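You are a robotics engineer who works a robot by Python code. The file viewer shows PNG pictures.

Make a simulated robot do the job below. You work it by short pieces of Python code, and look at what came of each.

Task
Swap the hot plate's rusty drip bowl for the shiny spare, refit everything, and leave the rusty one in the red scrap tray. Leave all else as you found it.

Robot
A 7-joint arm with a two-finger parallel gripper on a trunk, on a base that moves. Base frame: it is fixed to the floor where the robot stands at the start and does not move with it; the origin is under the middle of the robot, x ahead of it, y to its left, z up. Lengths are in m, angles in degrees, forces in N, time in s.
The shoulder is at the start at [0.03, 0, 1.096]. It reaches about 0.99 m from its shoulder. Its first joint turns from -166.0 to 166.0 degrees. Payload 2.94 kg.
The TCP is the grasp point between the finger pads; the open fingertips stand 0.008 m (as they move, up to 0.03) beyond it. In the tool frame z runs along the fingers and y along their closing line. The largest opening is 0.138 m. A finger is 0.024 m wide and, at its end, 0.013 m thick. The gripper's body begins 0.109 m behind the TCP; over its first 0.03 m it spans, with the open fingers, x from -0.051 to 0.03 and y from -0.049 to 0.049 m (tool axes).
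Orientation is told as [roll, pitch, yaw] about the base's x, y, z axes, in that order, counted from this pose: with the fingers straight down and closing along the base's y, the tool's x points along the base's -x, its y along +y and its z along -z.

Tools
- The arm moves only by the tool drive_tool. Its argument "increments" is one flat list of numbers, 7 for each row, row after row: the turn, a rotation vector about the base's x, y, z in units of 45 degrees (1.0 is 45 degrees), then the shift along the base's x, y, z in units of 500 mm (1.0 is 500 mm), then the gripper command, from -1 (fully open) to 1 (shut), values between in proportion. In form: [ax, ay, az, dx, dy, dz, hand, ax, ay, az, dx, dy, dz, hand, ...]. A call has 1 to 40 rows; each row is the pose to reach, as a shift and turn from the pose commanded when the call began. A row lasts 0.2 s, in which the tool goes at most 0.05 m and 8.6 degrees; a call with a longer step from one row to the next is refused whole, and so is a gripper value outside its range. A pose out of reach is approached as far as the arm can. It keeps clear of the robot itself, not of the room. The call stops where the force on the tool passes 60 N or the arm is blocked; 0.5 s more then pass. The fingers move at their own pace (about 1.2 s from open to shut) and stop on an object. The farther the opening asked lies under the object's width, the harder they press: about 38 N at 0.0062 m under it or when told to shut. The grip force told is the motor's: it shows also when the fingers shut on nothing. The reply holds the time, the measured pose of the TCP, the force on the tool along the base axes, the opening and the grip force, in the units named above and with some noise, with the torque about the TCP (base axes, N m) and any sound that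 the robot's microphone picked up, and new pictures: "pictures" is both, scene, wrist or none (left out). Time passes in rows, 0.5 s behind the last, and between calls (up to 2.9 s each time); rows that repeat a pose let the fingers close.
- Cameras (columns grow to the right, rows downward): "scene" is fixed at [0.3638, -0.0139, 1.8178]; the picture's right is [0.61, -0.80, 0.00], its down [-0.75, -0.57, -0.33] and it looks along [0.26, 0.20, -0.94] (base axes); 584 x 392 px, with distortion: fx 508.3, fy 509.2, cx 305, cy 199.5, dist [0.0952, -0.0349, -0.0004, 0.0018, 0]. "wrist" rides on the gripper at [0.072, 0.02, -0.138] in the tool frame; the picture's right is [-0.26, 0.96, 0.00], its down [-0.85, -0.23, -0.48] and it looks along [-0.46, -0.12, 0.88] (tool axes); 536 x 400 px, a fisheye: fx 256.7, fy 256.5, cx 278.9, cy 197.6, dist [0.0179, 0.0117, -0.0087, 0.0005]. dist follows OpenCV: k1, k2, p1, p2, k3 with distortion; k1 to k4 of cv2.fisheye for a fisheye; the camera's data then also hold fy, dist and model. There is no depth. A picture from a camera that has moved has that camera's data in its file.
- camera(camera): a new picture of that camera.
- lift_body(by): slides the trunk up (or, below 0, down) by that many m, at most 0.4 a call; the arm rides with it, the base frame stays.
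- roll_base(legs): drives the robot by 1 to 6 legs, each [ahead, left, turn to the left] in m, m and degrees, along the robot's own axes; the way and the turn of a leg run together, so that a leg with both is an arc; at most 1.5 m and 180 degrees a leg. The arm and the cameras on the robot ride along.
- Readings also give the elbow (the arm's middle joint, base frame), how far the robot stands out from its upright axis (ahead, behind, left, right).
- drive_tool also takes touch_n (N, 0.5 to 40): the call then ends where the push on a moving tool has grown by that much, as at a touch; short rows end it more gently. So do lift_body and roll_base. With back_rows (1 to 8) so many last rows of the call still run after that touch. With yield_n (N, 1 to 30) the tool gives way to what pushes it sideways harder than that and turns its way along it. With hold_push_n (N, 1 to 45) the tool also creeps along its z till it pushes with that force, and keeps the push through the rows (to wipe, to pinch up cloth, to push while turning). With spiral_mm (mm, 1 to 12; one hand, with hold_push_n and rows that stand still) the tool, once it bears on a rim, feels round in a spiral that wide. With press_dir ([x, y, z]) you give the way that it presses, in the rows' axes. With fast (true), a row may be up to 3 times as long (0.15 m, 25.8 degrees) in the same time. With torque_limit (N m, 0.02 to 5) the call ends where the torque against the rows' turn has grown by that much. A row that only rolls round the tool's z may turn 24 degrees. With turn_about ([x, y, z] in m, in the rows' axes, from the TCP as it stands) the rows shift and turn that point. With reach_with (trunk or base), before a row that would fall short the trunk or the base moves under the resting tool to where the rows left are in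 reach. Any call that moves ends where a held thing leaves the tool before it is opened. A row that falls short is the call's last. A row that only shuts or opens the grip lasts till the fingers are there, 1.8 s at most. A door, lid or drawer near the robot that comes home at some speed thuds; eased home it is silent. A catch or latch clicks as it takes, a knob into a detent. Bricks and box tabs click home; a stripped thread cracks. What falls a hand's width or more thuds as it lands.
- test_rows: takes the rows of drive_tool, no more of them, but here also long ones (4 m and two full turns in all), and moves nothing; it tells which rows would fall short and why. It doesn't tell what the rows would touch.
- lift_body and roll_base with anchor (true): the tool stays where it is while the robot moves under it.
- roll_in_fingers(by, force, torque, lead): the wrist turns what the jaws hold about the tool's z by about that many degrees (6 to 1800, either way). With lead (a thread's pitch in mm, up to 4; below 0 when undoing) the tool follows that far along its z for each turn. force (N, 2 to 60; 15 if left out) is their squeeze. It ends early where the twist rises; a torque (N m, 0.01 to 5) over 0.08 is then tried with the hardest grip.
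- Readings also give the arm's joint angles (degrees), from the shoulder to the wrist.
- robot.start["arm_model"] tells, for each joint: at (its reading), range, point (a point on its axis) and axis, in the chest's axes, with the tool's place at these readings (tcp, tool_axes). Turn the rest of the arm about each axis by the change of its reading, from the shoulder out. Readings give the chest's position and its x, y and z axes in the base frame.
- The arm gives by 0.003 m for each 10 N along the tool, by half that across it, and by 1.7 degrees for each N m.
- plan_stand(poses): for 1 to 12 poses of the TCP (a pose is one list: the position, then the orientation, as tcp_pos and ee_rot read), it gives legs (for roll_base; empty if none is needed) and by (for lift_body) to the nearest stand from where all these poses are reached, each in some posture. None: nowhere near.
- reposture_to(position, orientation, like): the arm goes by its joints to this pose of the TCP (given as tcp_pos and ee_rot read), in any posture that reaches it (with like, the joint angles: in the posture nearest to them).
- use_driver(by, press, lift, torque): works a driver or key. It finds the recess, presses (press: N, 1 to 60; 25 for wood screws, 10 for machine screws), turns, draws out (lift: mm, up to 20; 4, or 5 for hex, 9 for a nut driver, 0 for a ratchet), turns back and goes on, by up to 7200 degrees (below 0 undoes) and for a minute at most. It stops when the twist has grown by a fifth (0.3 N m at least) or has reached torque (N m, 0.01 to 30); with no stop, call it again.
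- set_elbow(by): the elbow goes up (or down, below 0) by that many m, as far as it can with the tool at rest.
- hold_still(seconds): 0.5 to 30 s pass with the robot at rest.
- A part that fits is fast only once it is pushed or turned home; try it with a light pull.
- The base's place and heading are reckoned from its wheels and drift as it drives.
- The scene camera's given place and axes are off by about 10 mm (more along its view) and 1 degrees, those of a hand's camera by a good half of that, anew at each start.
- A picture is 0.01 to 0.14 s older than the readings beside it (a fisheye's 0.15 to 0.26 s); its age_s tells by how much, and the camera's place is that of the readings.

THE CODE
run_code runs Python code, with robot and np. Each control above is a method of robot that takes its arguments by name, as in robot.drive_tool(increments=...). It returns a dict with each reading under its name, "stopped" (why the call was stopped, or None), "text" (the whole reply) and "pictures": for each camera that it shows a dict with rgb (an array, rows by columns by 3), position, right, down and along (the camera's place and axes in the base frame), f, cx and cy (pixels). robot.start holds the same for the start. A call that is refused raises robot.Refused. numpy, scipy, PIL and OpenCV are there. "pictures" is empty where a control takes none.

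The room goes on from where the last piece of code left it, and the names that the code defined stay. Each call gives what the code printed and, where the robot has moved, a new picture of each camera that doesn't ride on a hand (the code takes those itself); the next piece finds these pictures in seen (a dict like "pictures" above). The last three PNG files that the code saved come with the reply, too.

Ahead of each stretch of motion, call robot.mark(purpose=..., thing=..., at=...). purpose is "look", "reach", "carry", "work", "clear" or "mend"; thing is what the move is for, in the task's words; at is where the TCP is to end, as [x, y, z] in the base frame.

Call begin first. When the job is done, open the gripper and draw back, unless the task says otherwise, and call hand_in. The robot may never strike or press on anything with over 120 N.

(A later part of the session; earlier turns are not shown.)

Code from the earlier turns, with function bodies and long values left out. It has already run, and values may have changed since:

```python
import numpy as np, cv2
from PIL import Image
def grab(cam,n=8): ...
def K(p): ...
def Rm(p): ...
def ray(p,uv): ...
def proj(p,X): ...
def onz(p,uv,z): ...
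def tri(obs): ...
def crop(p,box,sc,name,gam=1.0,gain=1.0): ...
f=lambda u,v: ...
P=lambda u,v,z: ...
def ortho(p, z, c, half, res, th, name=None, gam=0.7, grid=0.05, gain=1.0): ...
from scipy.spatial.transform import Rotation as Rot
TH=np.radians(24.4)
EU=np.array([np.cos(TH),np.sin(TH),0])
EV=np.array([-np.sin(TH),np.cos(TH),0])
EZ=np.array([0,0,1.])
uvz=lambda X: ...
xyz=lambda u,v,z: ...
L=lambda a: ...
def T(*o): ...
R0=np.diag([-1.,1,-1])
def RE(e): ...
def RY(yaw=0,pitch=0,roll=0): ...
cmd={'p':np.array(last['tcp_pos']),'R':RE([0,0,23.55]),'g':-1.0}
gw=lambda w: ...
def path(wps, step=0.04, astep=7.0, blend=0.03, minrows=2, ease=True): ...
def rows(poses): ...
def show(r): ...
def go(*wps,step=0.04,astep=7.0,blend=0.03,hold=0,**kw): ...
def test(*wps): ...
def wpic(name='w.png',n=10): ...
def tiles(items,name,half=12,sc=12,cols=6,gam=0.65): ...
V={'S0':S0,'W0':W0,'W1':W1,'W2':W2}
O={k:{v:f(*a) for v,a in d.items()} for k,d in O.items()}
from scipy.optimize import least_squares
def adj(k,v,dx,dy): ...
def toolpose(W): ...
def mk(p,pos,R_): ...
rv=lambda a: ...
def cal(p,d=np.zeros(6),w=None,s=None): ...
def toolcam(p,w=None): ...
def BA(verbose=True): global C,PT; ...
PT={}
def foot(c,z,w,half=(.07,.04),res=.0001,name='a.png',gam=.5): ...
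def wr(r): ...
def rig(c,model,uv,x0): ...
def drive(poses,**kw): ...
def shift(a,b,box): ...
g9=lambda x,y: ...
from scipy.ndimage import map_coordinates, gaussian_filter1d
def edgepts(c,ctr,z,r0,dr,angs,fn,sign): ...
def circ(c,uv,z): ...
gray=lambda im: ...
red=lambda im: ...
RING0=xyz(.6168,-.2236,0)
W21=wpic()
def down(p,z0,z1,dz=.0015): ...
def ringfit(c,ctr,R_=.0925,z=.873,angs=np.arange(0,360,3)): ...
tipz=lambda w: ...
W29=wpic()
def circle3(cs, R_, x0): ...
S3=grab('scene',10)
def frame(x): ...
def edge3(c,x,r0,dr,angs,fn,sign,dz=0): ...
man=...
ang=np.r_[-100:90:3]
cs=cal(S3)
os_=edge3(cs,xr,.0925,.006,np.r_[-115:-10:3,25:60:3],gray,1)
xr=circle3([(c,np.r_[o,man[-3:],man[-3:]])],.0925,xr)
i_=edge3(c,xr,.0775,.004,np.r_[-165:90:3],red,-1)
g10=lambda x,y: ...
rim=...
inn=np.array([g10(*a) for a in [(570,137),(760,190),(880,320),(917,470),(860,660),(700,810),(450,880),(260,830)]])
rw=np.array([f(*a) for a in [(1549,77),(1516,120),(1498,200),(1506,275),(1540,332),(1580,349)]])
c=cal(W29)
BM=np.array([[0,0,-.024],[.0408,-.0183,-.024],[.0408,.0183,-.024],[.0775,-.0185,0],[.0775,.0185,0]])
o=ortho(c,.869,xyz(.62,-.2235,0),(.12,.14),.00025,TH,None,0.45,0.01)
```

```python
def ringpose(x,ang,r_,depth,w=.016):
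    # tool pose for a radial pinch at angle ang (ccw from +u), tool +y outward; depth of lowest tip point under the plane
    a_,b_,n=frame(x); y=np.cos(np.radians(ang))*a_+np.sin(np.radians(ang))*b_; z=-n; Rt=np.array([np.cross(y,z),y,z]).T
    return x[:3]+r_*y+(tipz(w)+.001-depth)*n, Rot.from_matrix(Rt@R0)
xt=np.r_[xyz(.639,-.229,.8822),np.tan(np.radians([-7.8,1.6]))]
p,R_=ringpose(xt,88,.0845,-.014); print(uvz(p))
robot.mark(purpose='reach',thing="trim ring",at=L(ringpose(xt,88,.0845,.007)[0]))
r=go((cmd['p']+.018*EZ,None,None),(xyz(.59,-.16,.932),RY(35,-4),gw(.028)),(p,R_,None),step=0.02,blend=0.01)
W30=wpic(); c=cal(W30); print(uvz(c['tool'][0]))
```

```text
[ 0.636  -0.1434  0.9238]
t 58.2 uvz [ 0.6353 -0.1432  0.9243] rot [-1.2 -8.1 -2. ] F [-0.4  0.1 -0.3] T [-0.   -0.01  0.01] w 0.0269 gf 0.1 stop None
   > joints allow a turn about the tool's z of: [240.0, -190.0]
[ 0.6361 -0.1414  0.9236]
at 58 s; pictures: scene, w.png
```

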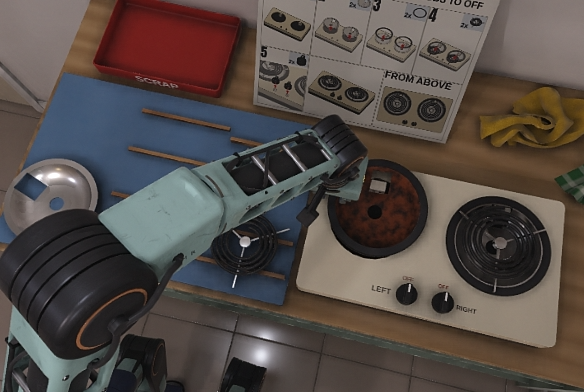

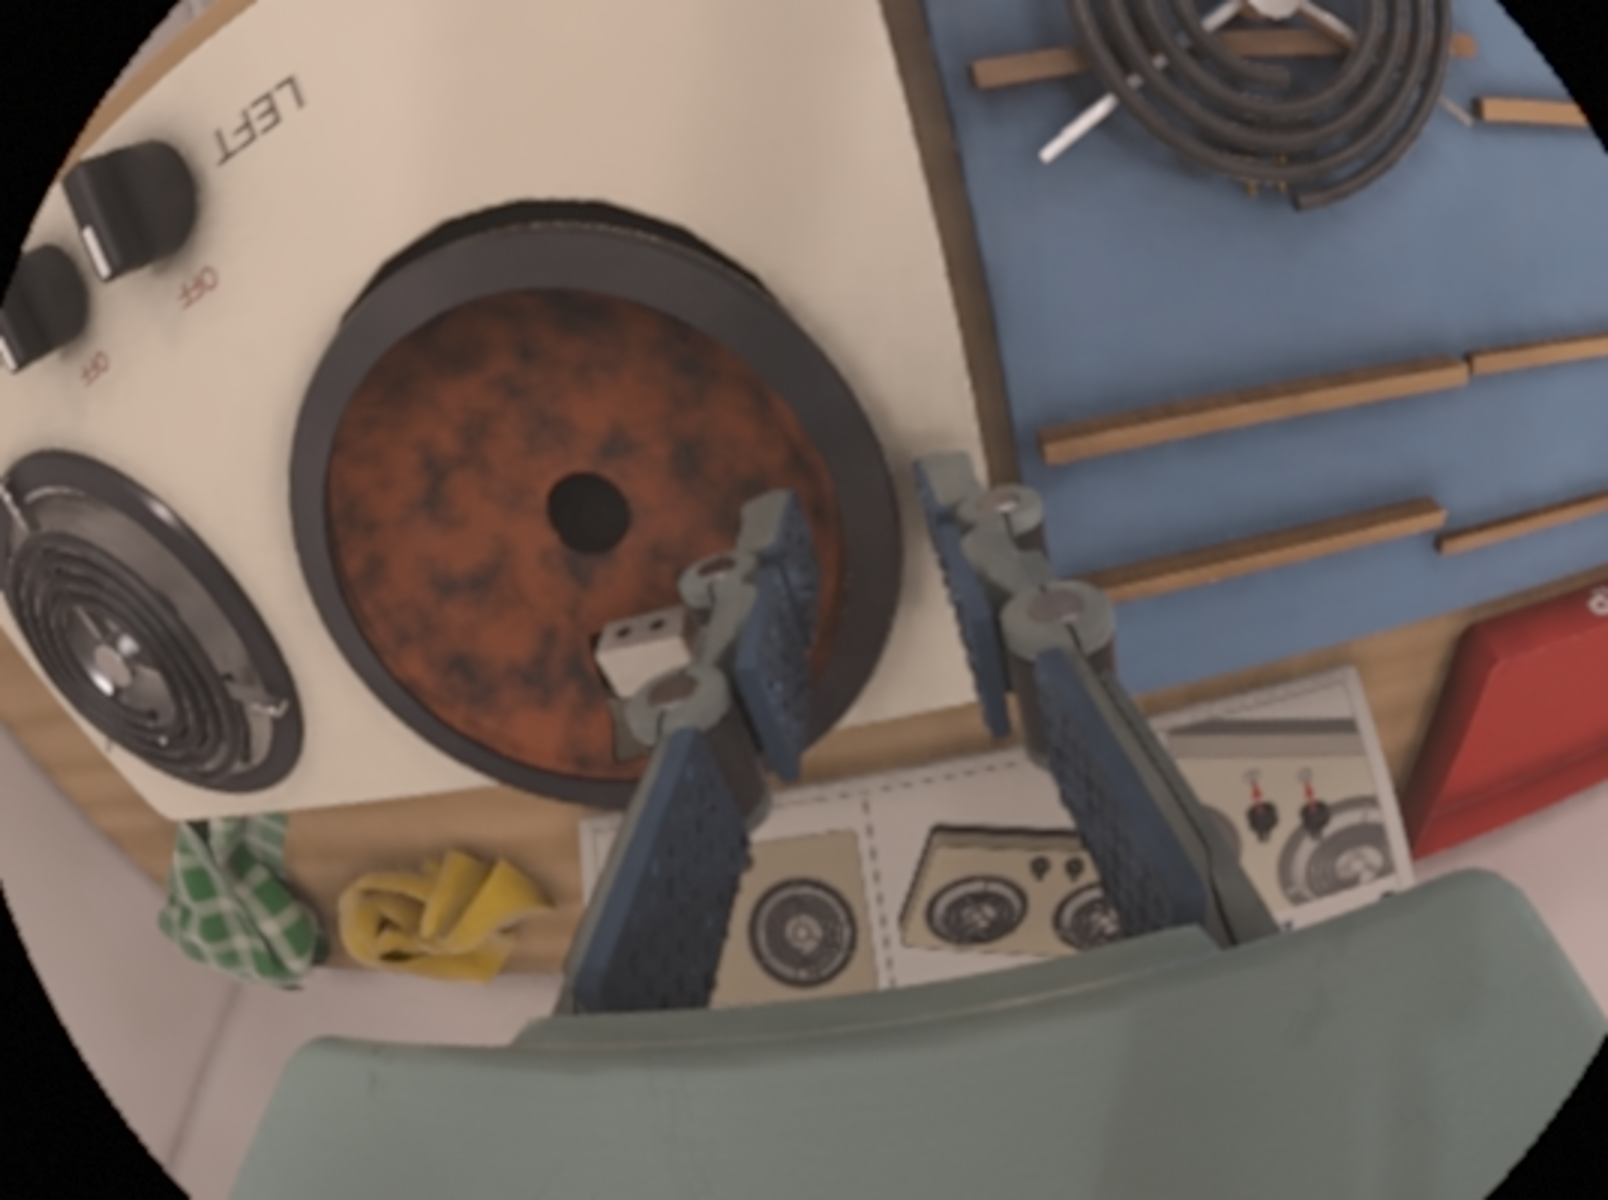

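```python
def tview(W,zt,half=(.07,.04),res=.0001,name='a.png',gam=.5,y0=0,w=None):
    c=toolcam(W); w=W['r']['width'] if w is None else w
    nx=int(2*half[0]/res); ny=int(2*half[1]/res)
    A,B=np.meshgrid((np.arange(nx)-nx/2)*res,(np.arange(ny)-ny/2)*res)
    uv=proj(c,np.stack([B,y0-A,A*0+zt],-1).reshape(-1,3)).reshape(ny,nx,2).astype(np.float32)
    o=np.clip(cv2.remap((255*(c['rgb']/255)**gam).astype(np.float32),uv[...,0],uv[...,1],cv2.INTER_CUBIC),0,255).astype(np.uint8)
    cx=nx/2+y0/res
    for i in range(-60,60):
        for j in range(-30,30): cv2.drawMarker(o,(int(cx+i*.005/res),int(ny/2+j*.005/res)),(0,255,0),cv2.MARKER_CROSS,5 if (i or j) else 20,1)
    for s in (-1,1): cv2.rectangle(o,(int(cx+s*w/2/res),int(ny/2-.012/res)),(int(cx+s*(w/2+.0133)/res),int(ny/2+.012/res)),(255,255,0),1)
    if name: Image.fromarray(o).save(name)
    return o
def intool(c,x):
    t,Rt=c['tool']; print('  in tool',(Rt.T@(x[:3]-t)).round(4),'lean',np.degrees(Rt.T@frame(x)[2])[:2].round(1))
S4=cal(grab('scene',10))
o30=edge3(c,xt,.0925,.004,np.r_[-125:-10:3,42:125:3],gray,1); i30=edge3(c,xt,.0775,.004,np.r_[-250:10:3],red,-1)
c29=cal(W29); o29=edge3(c29,xt,.0925,.004,np.r_[-130:70:3],gray,1); i29=edge3(c29,xt,.0775,.004,np.r_[-165:70:3],red,-1)
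oS=edge3(S4,xt,.0925,.006,np.r_[-125:15:3,80:125:3],gray,1)
x1=circle3([(c,o30)],.0925,xt); intool(c,x1)
x2=circle3([(c,i30)],.0775,xt); intool(c,x2)
x3=circle3([(c,o30),(c29,o29),(S4,oS)],.0925,xt); intool(c,x3)
x4=circle3([(c,i30),(c29,i29)],.0775,xt); intool(c,x4)
c21=cal(W21); xf=np.r_[RING0+.875*EZ,0,0]
print('ref W21 (TCP 0.0178 above plate contact)')
intool(c21,circle3([(c21,edge3(c21,xf,.0925,.004,np.r_[-125:-10:3,42:125:3]+72,gray,1))],.0925,xf))
intool(c21,circle3([(c21,edge3(c21,xf,.0775,.004,np.r_[-250:10:3]+72,red,-1))],.0775,xf))
tview(W30,.0425);
```

```text
circle [ 0.6387 -0.2269  0.8814] normal lean u,v [-6.4  3. ] med 0.00016
  in tool [ 0.0005 -0.0844  0.0443] lean [-1.5  1.5]
circle [ 0.638  -0.2264  0.8846] normal lean u,v [-6.5  2.2] med 0.00015
  in tool [ 0.0008 -0.084   0.0411] lean [-1.4  0.7]
circle [ 0.6395 -0.2289  0.8822] normal lean u,v [-6.5  1.2] med 0.00043
  in tool [-0.0004 -0.0865  0.0437] lean [-1.5 -0.2]
circle [ 0.638  -0.2283  0.8828] normal lean u,v [-7.7  2.1] med 0.00019
  in tool [ 0.001  -0.0859  0.0429] lean [-0.2  0.6]
ref W21 (TCP 0.0178 above plate contact)
circle [ 0.6185 -0.2221  0.8718] normal lean u,v [-1.1  0. ] med 0.00011
  in tool [ 0.0004 -0.0853  0.0454] lean [0.5 0.9]
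circle [ 0.6182 -0.2227  0.8746] normal lean u,v [-0.6  0.4] med 0.00016
  in tool [ 0.001  -0.0854  0.0425] lean [-0.   0.5]
at 58 s; pictures: a.png
```

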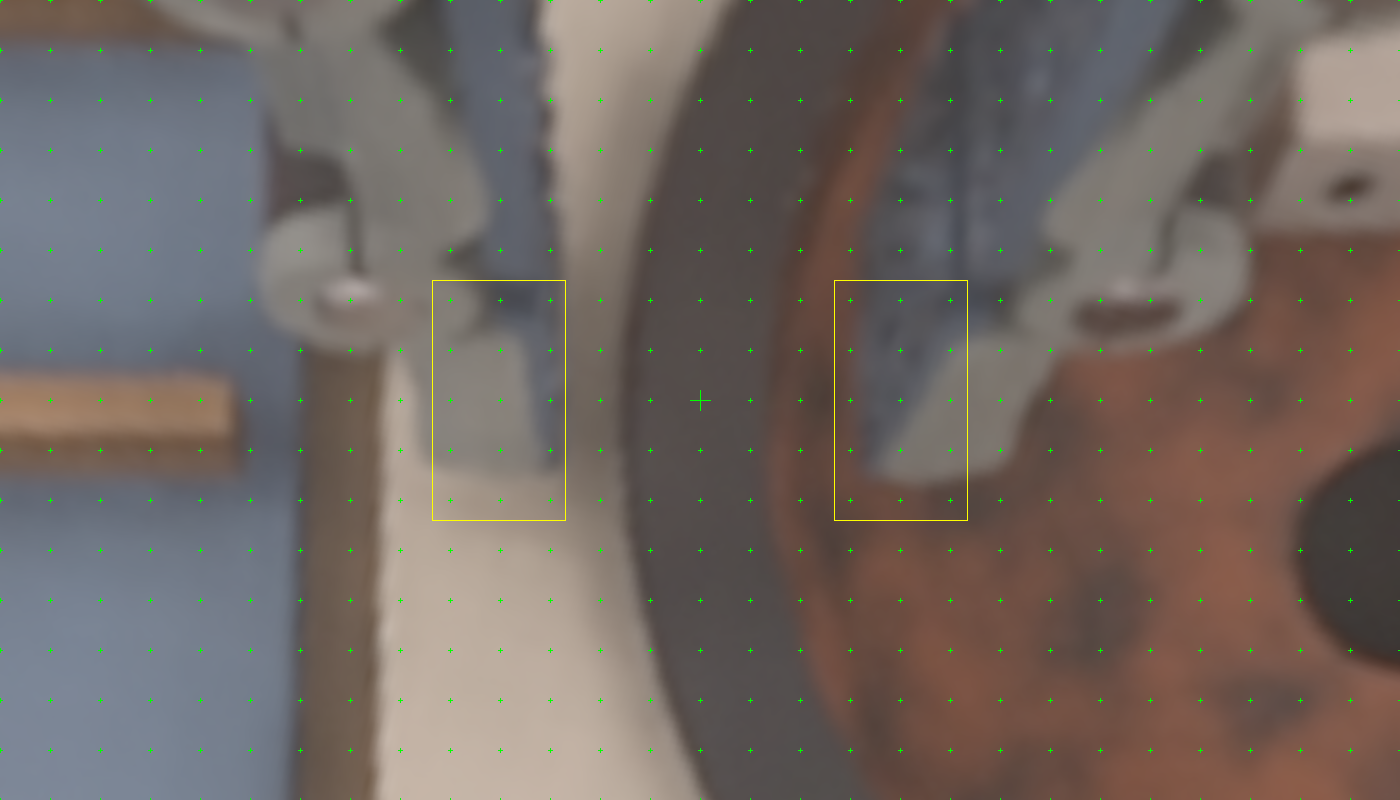

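```python
def tm(x=0,y=0,z=0,p=None): return (cmd['p'] if p is None else p)+(cmd['R'].as_matrix()@R0)@np.array([x,y,z])
R_=cmd['R']; g=cmd['g']; p0=cmd['p'].copy()
r=drive([(tm(0,-min(z/4,.002),z),R_,g) for z in (.004,.008,.012,.016,.018,.02,.0215)],touch_n=2.5); wr(r)
r=drive([(tm(0,-.001),R_,gw(.022)),(tm(0,-.002),R_,gw(.0175)),(tm(0,-.002),R_,gw(.0135)),(tm(0,-.002),R_,gw(.0135)),(tm(0,-.002),R_,gw(.0135))]); wr(r)
W31=wpic(); tview(W31,.022);
```

```text
t 60.0 uvz [ 0.6382 -0.1452  0.9032] rot [-1.2 -8.1 -1.7] F [ 0.4  0.1 -0.3] T [0.02 0.   0.01] w 0.0269 gf 0.1 stop None
   > joints allow a turn about the tool's z of: [240.0, -190.0]
tool F [-0.31  0.08  0.35] T [-0.023  0.001 -0.007] contact x,y -0.0321 -0.0611
t 61.8 uvz [ 0.6396 -0.1485  0.9022] rot [-1.3 -8.2 -2. ] F [-1.2  0.4  1.4] T [ 0.01  0.   -0.03] w 0.0164 gf 11.2 stop None
   > mean force: [-0.88, -0.59, 1.53]
   > joints allow a turn about the tool's z of: [240.0, -190.0]
tool F [ 1.03  0.37 -1.57] T [-0.009  0.006  0.031] contact x,y -0.0167 -0.0019
at 62 s; pictures: scene, w.png, a.png
```

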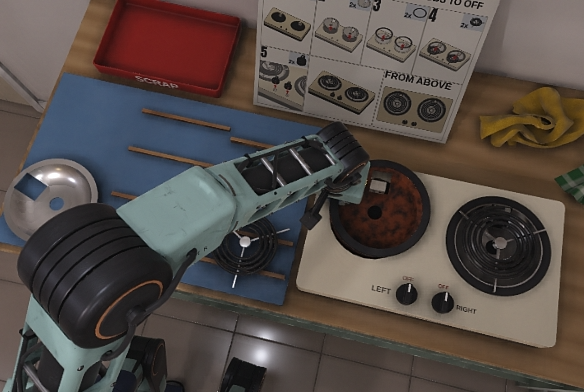

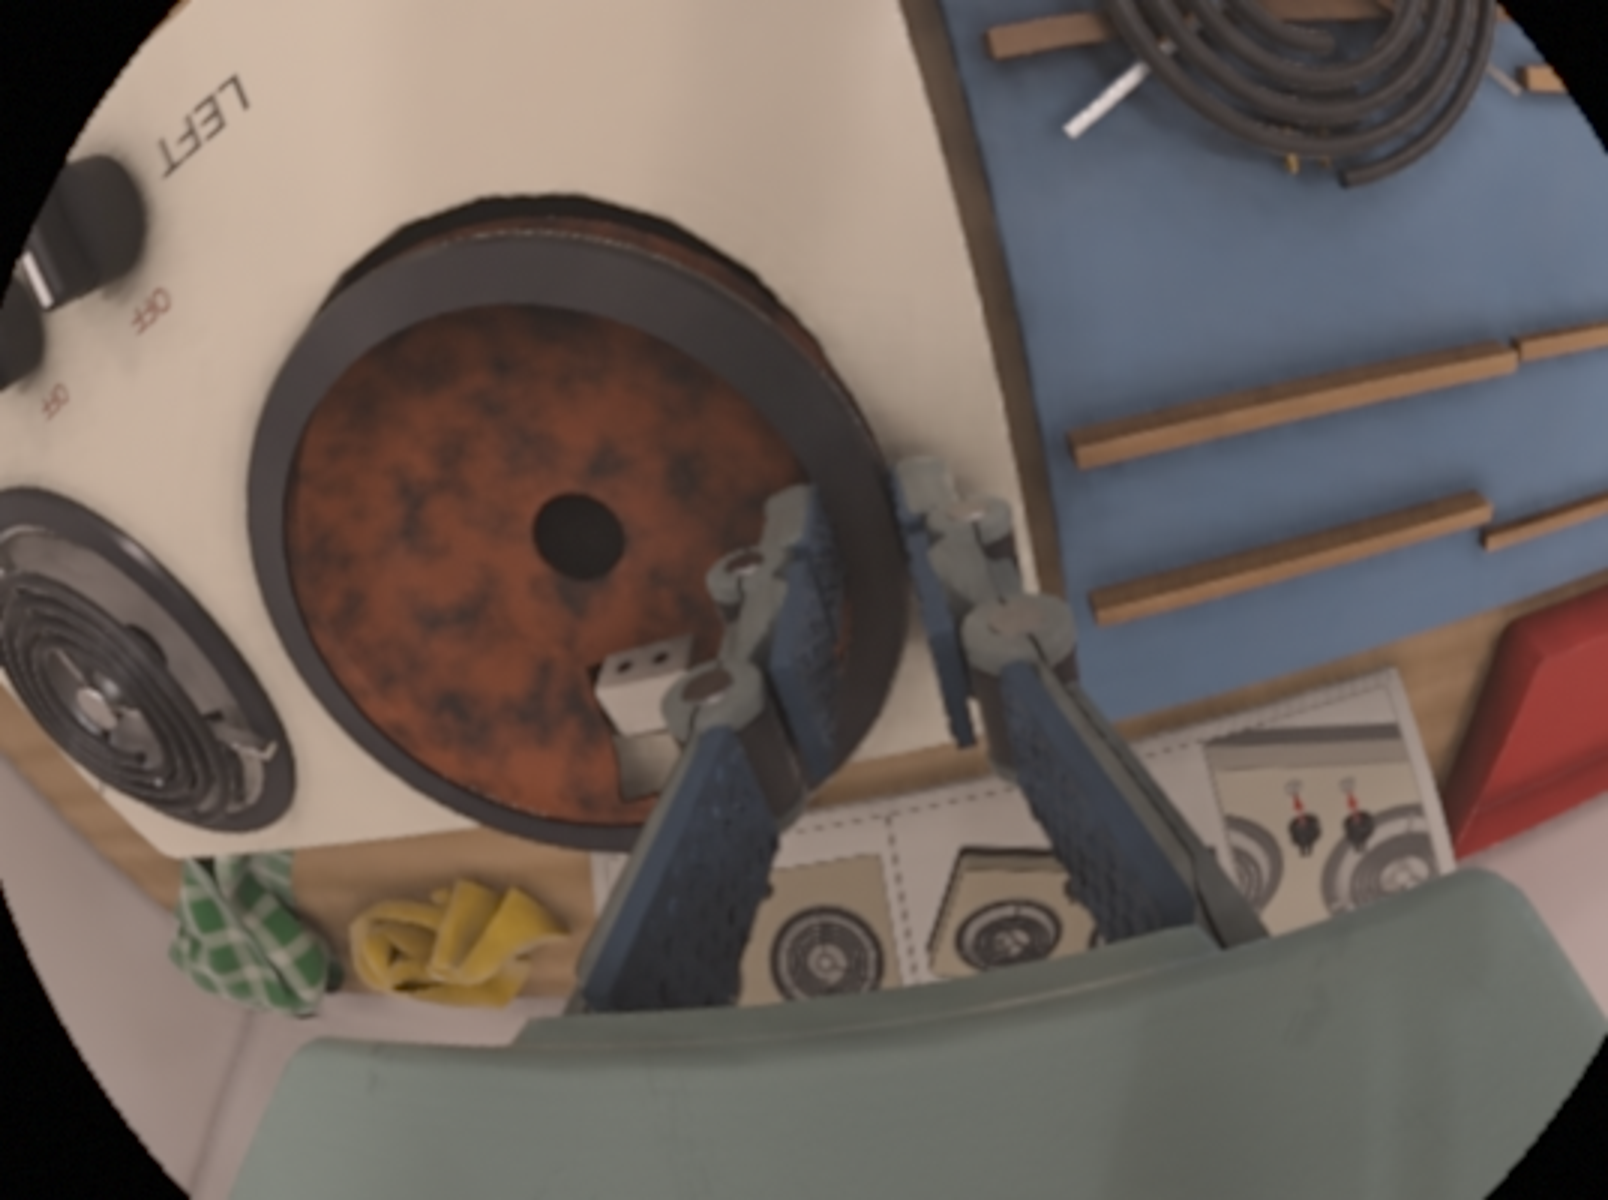

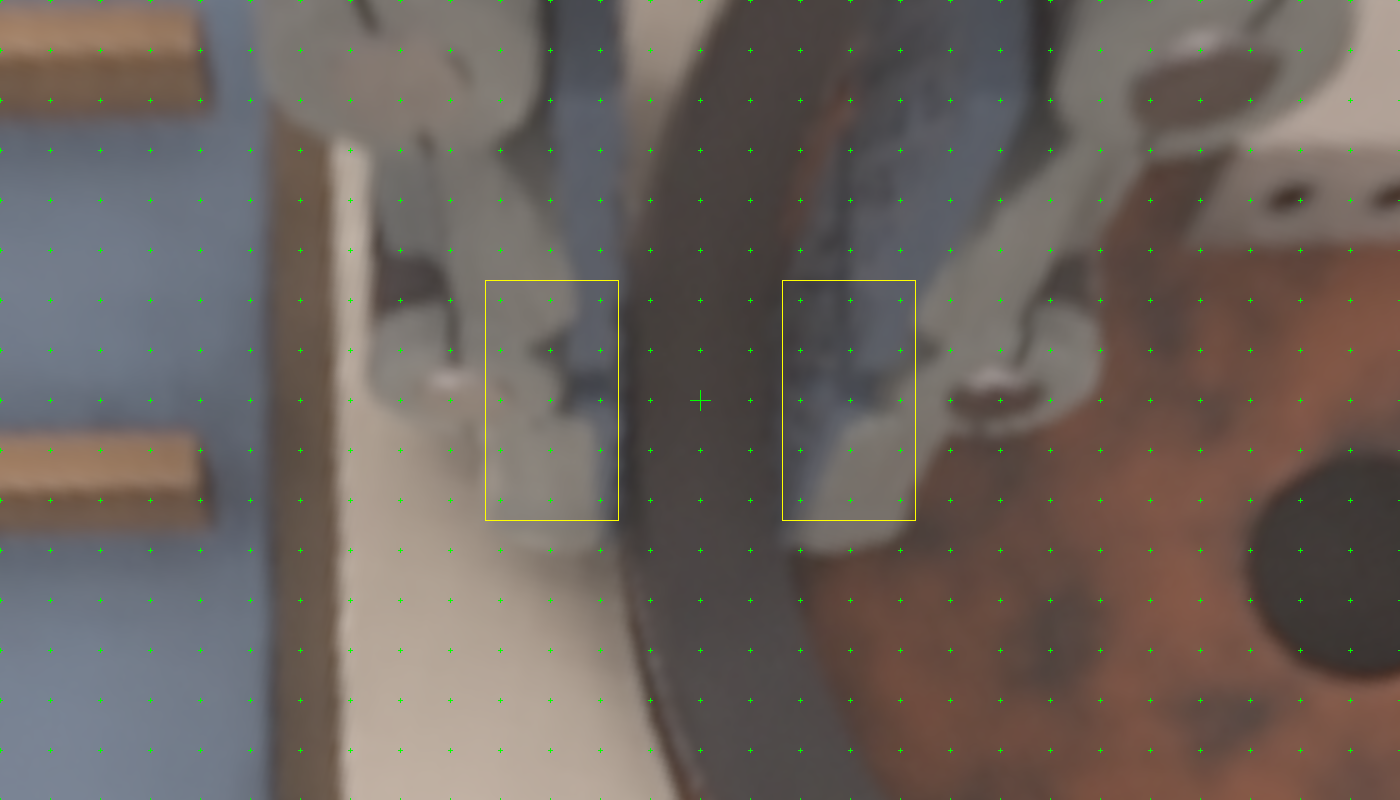

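```python
RPARK=xyz(.526,.200,0)
robot.mark(purpose='carry',thing="trim ring",at=L(RPARK+.0845*RY(80).apply([0,1,0])+.84*EZ))
r=go((tm(0,0,-.012),None,None),(tm(0,0,-.03),RY(0),None),step=0.005,astep=2.5,blend=.003); wr(r)
W32=wpic(); tview(W32,.022);
```

```text
t 63.8 uvz [ 0.6364 -0.148   0.9332] rot [-0.1  0.   0.2] F [-0.2  0.5 -0.9] T [ 0.    0.   -0.02] w 0.0164 gf 10.0 stop None
   > joints allow a turn about the tool's z of: [240.0, -180.0]
tool F [0.2  0.53 0.9 ] T [0.   0.   0.02] contact x,y 0.0069 0.0186
at 64 s; pictures: scene, w.png, a.png
```

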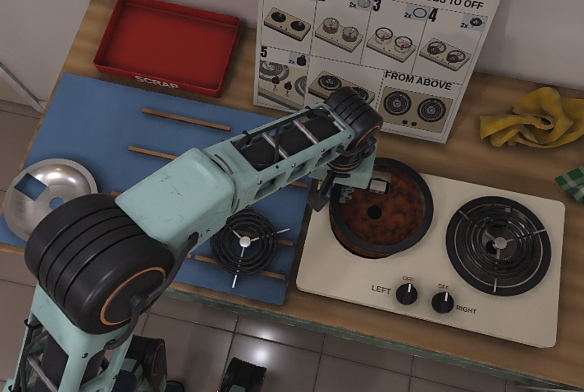

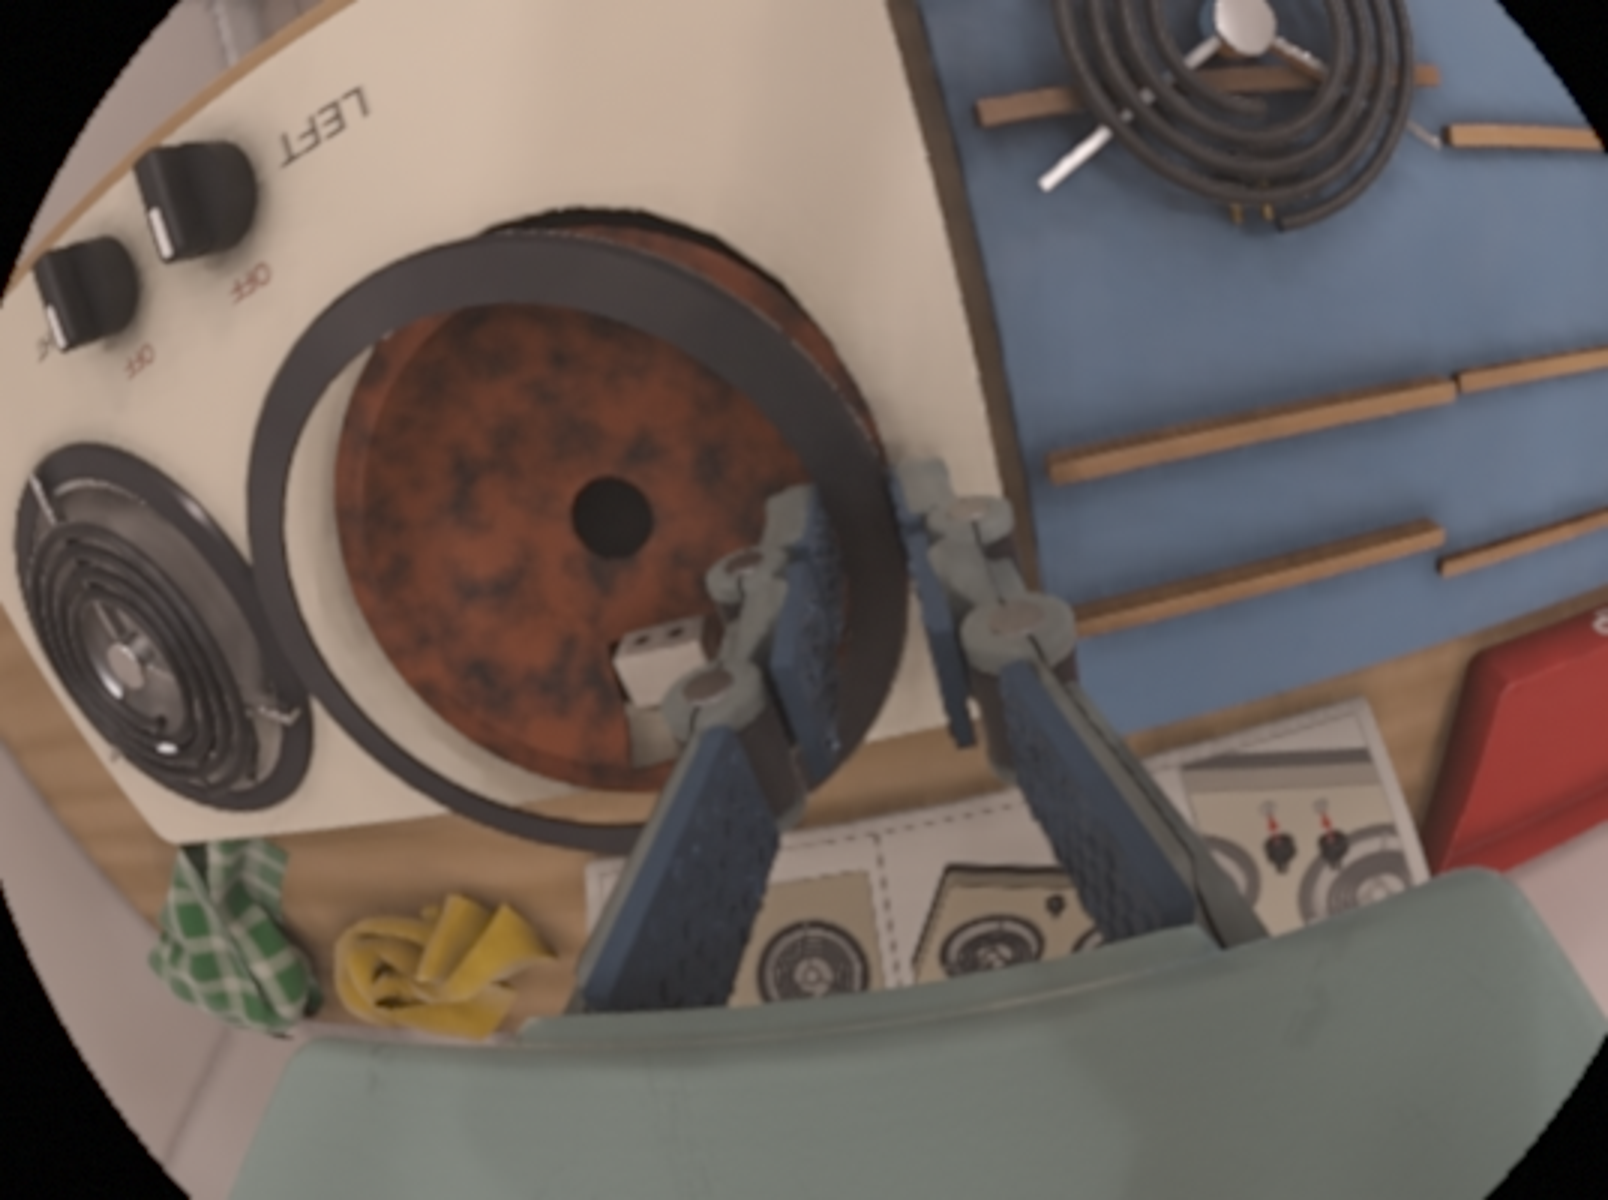

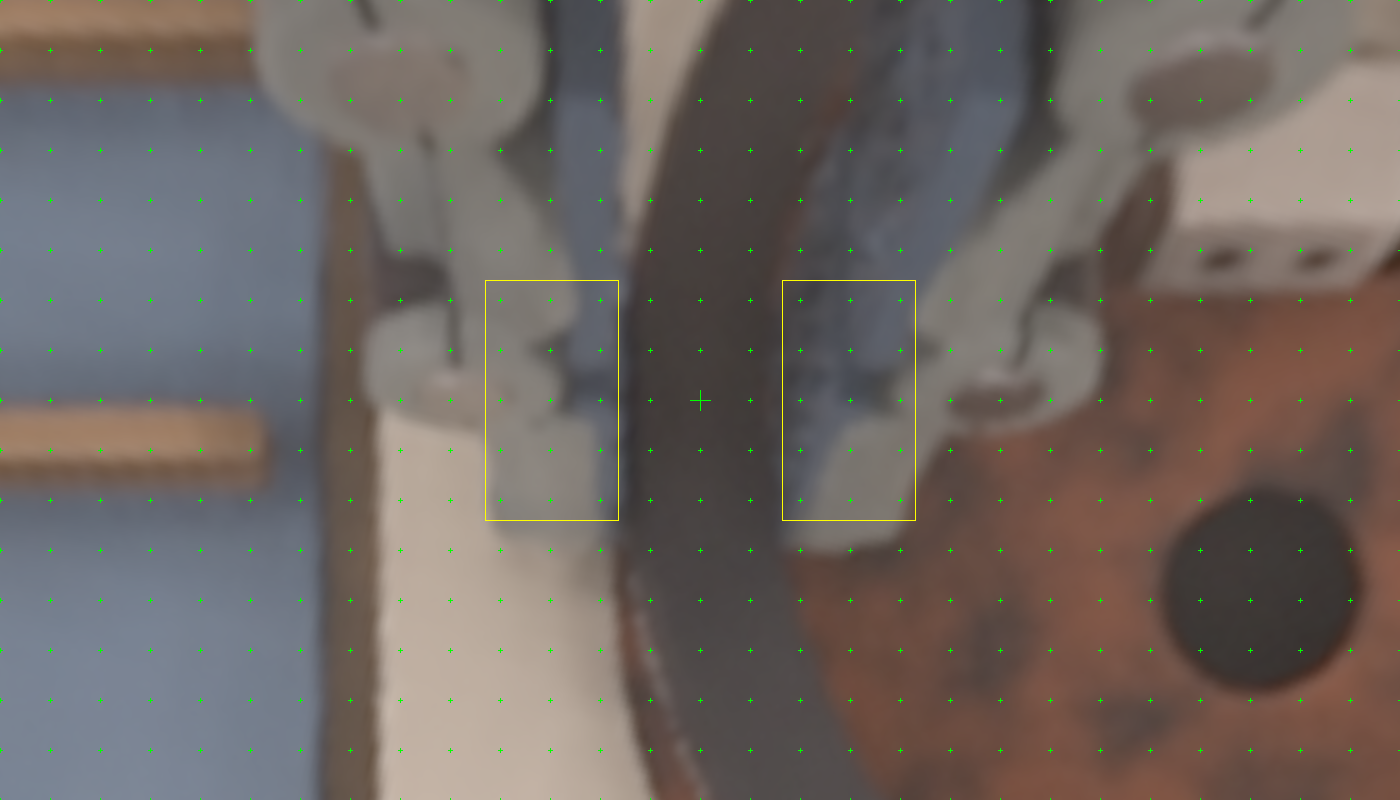

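```python
RP=xyz(.718,.2845,0)
robot.mark(purpose='carry',thing="trim ring",at=L(RP+.84*EZ))
r=go((xyz(.645,-.09,.947),None,None),(RP+.915*EZ-.02*EV,None,None),(RP+.885*EZ,None,None),(RP+.854*EZ,None,None),step=0.03,blend=.02); wr(r)
W33=wpic(); c=cal(W33)
ortho(c,.813,xyz(.718,.2,0),(.14,.12),.00025,TH,'a.png',0.6,0.01);
S5=grab('scene',12); crop(S5,(312,145,442,275),8,'b.png',0.55)
```

```text
t 67.9 uvz [0.7176 0.2857 0.8535] rot [0.3 0.  0.1] F [-0.5  0.6  0.5] T [0.04 0.01 0.01] w 0.0164 gf 10.6 stop None
   > joints allow a turn about the tool's z of: [190.0, -220.0]
tool F [ 0.51  0.57 -0.5 ] T [-0.036  0.006 -0.01 ] contact x,y -0.0208 0.0357
at 68 s; pictures: scene, w.png, a.png, b.png
```

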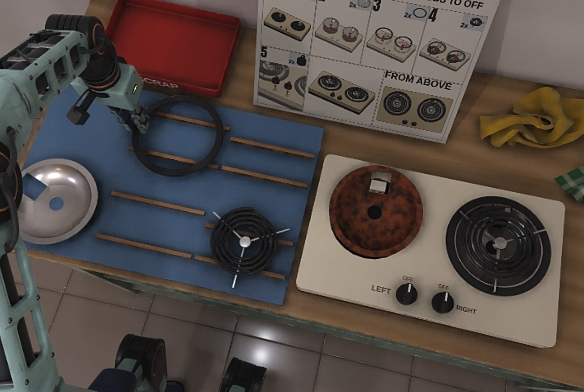

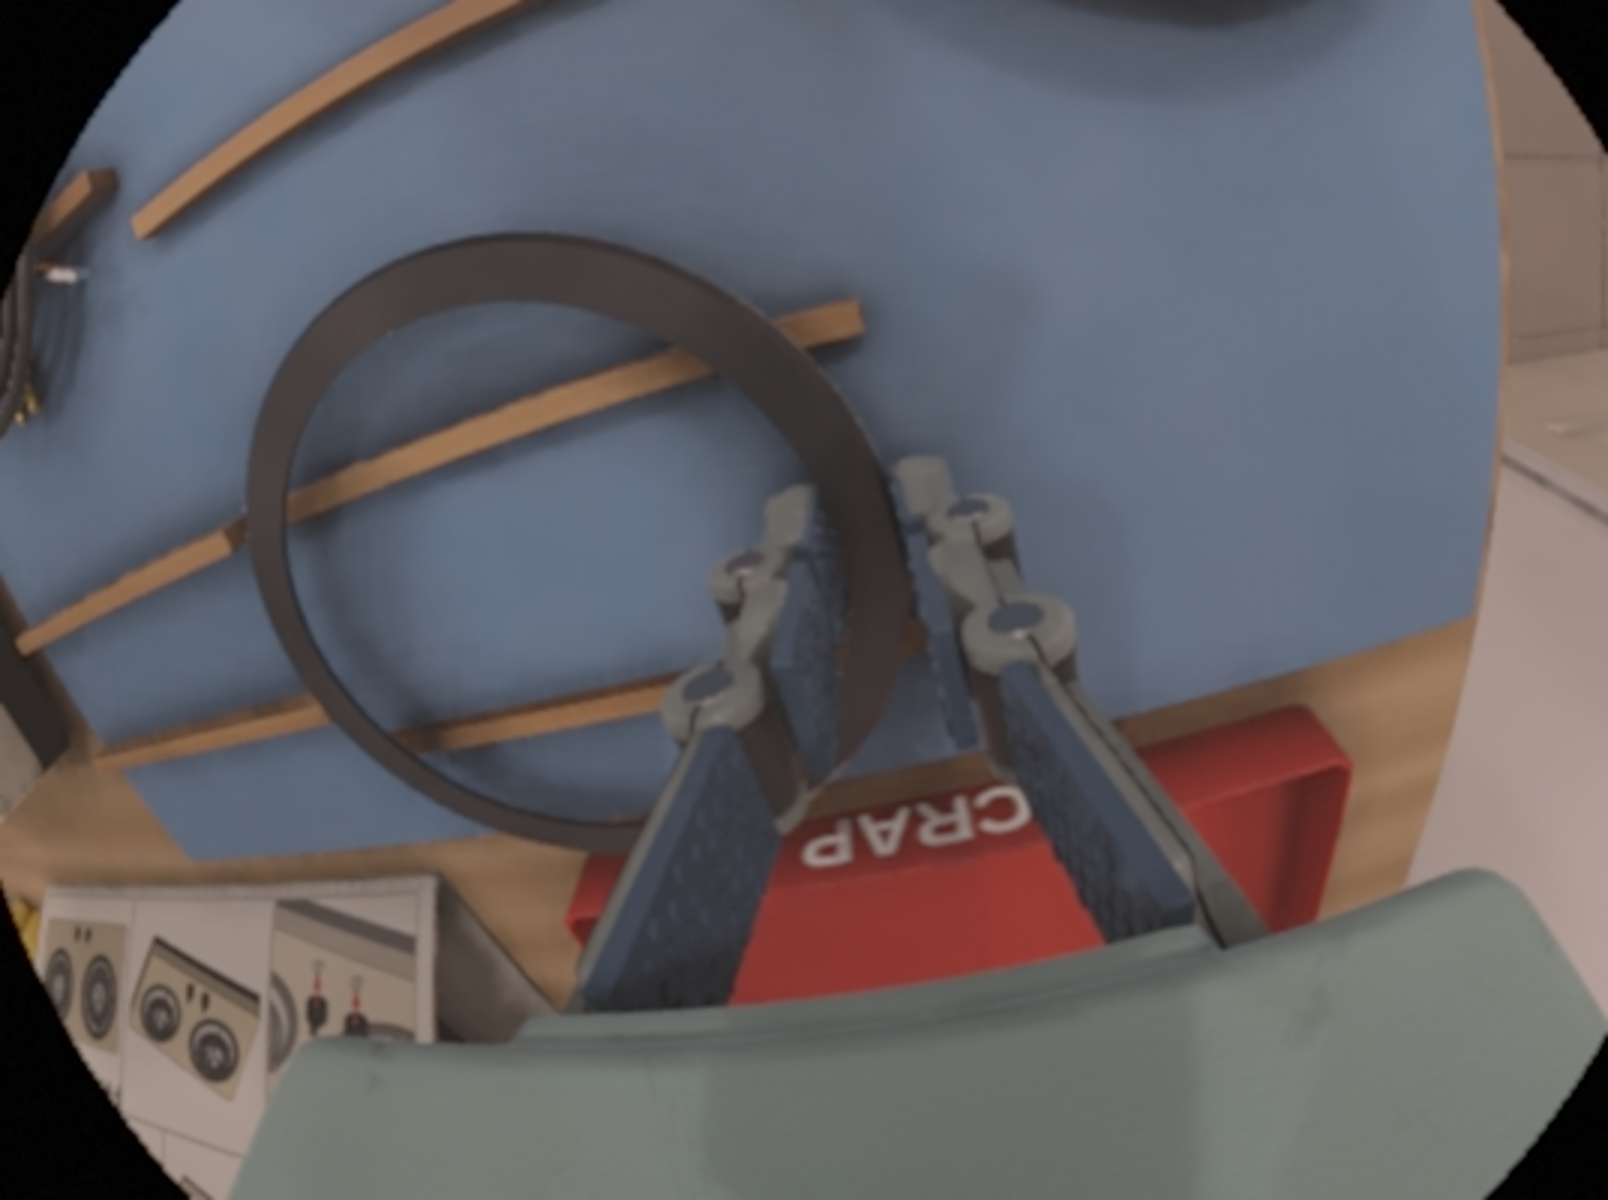

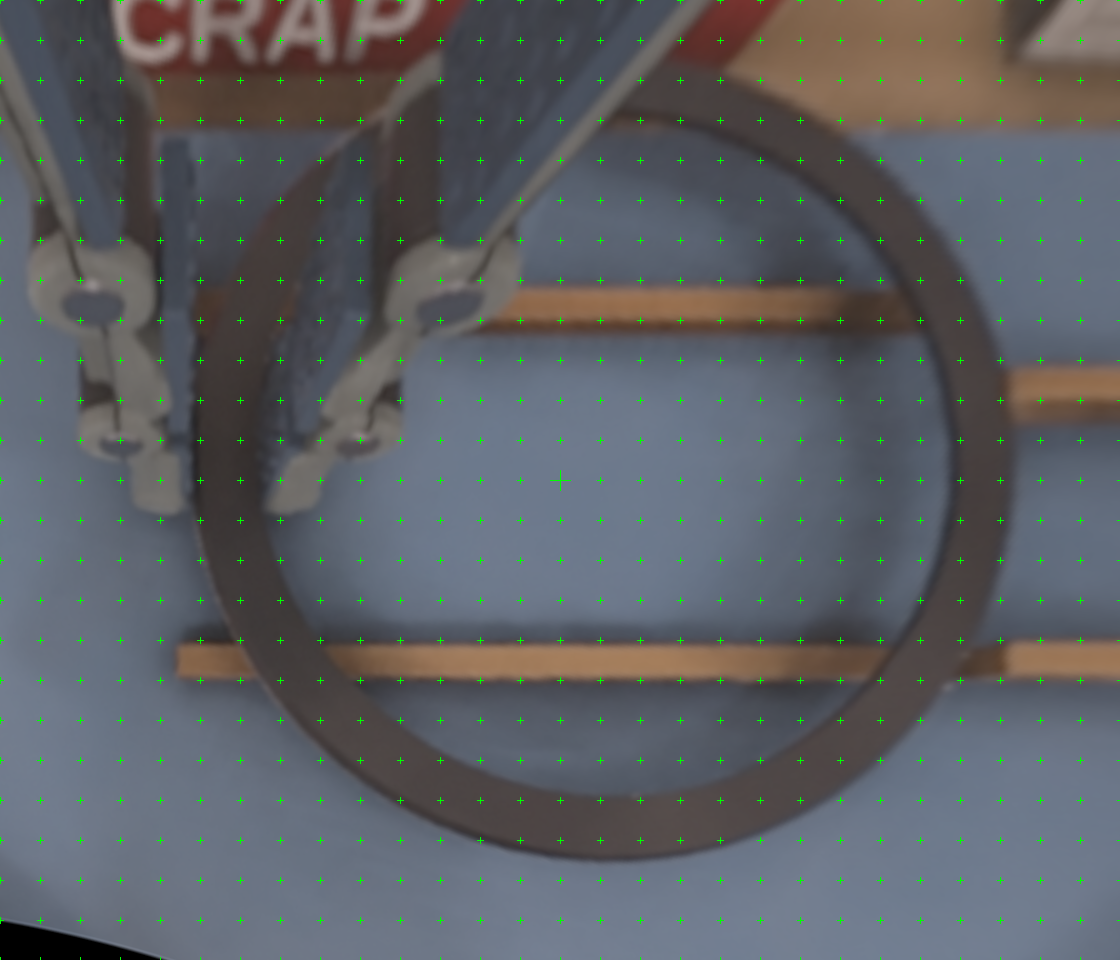

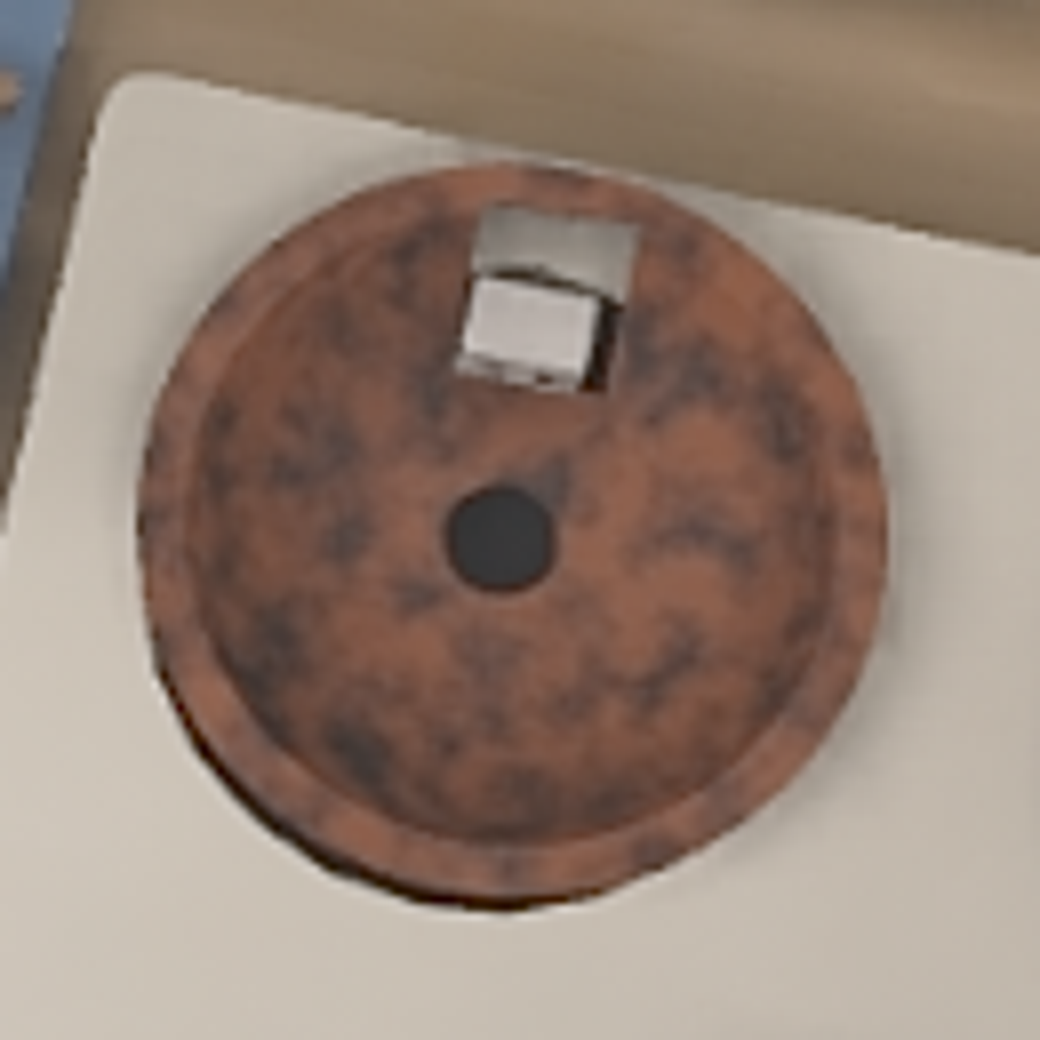

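```python
r=drive(down(RP,.850,.846,.004)+down(RP,.844,.835,.0015),touch_n=1.8); wr(r)
RING_PARK=cmd['p'].copy(); print(uvz(RING_PARK))
W34=wpic()
c5=cal(S5); c32=cal(W32)
xb0=np.r_[xyz(.635,-.227,.8775),np.tan(np.radians([-7.2,2]))]
oS=edge3(c5,xb0,.089,.006,np.r_[-140:100:3],red,-1); o32=edge3(c32,xb0,.089,.006,np.r_[-125:-5:3],red,-1)
for R_ in (.088,.0885,.089,.0895): xb=circle3([(c5,oS),(c32,o32)],R_,xb0)
g8=lambda x,y:(312+(x+.5)/8-.5,145+(y+.5)/8-.5)
print(uvz(tri([(c5,g8(640,225)),(c29,f(364,712)),(c32,f(634,767))])[0]),uvz(tri([(c5,g8(480,208)),(c29,f(459,791))])[0]))
c33=cal(W33)
for n,a,b in (('FLtop',(281,190),(1352,762)),('FRtop',(661,272),(567,916)),('FLbot',(301,219),(1304,705))): X,e=tri([(C['S0'],f(*a)),(c33,f(*b))]); print(n,uvz(X),e)
print(uvz(onz(C['S0'],[f(722,50),f(560,16),f(470,232),f(318,95),f(690,165)],.842)))
```

```text
t 69.6 uvz [0.7187 0.2854 0.8425] rot [ 0.3 -0.1  0.1] F [ 0.7  0.1 -0.5] T [0.03 0.02 0.01] w 0.0164 gf 10.7 stop stopped in row 6: the force on the tool changed by as much as was asked; the commanded pose now lies on the row's line, as far along as the tool got
   > joints allow a turn about the tool's z of: [190.0, -220.0]
   > stopped in row 6: the force on the tool changed by as much as was asked; the commanded pose now lies on the row's line, as far along as the tool got
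tool F [-0.71  0.11  0.5 ] T [-0.031  0.019 -0.01 ] contact x,y -0.0826 -0.054
[0.718  0.2845 0.8425]
circle [ 0.6326 -0.2263  0.8768] normal lean u,v [-6.   4.1] med 0.00024
circle [ 0.6328 -0.2259  0.8745] normal lean u,v [-6.4  5.8] med 0.00027
circle [ 0.633  -0.2255  0.8724] normal lean u,v [-6.7  7.2] med 0.00029
circle [ 0.6332 -0.2252  0.8704] normal lean u,v [-7.   8.5] med 0.00033
[ 0.7091 -0.2434  0.8867] [ 0.706  -0.2061  0.8866]
FLtop [0.8398 0.4242 0.8278] [0.0007, 0.0007]
FRtop [0.8399 0.1436 0.8257] [0.0004, 0.0004]
FLbot [0.8352 0.4193 0.7992] [0.0008, 0.0008]
[[1.0192 0.1441 0.842 ]
 [1.0197 0.2681 0.842 ]
 [0.8313 0.2781 0.842 ]
 [0.913  0.4172 0.842 ]
 [0.92   0.1416 0.842 ]]
at 70 s; pictures: scene, w.png
```

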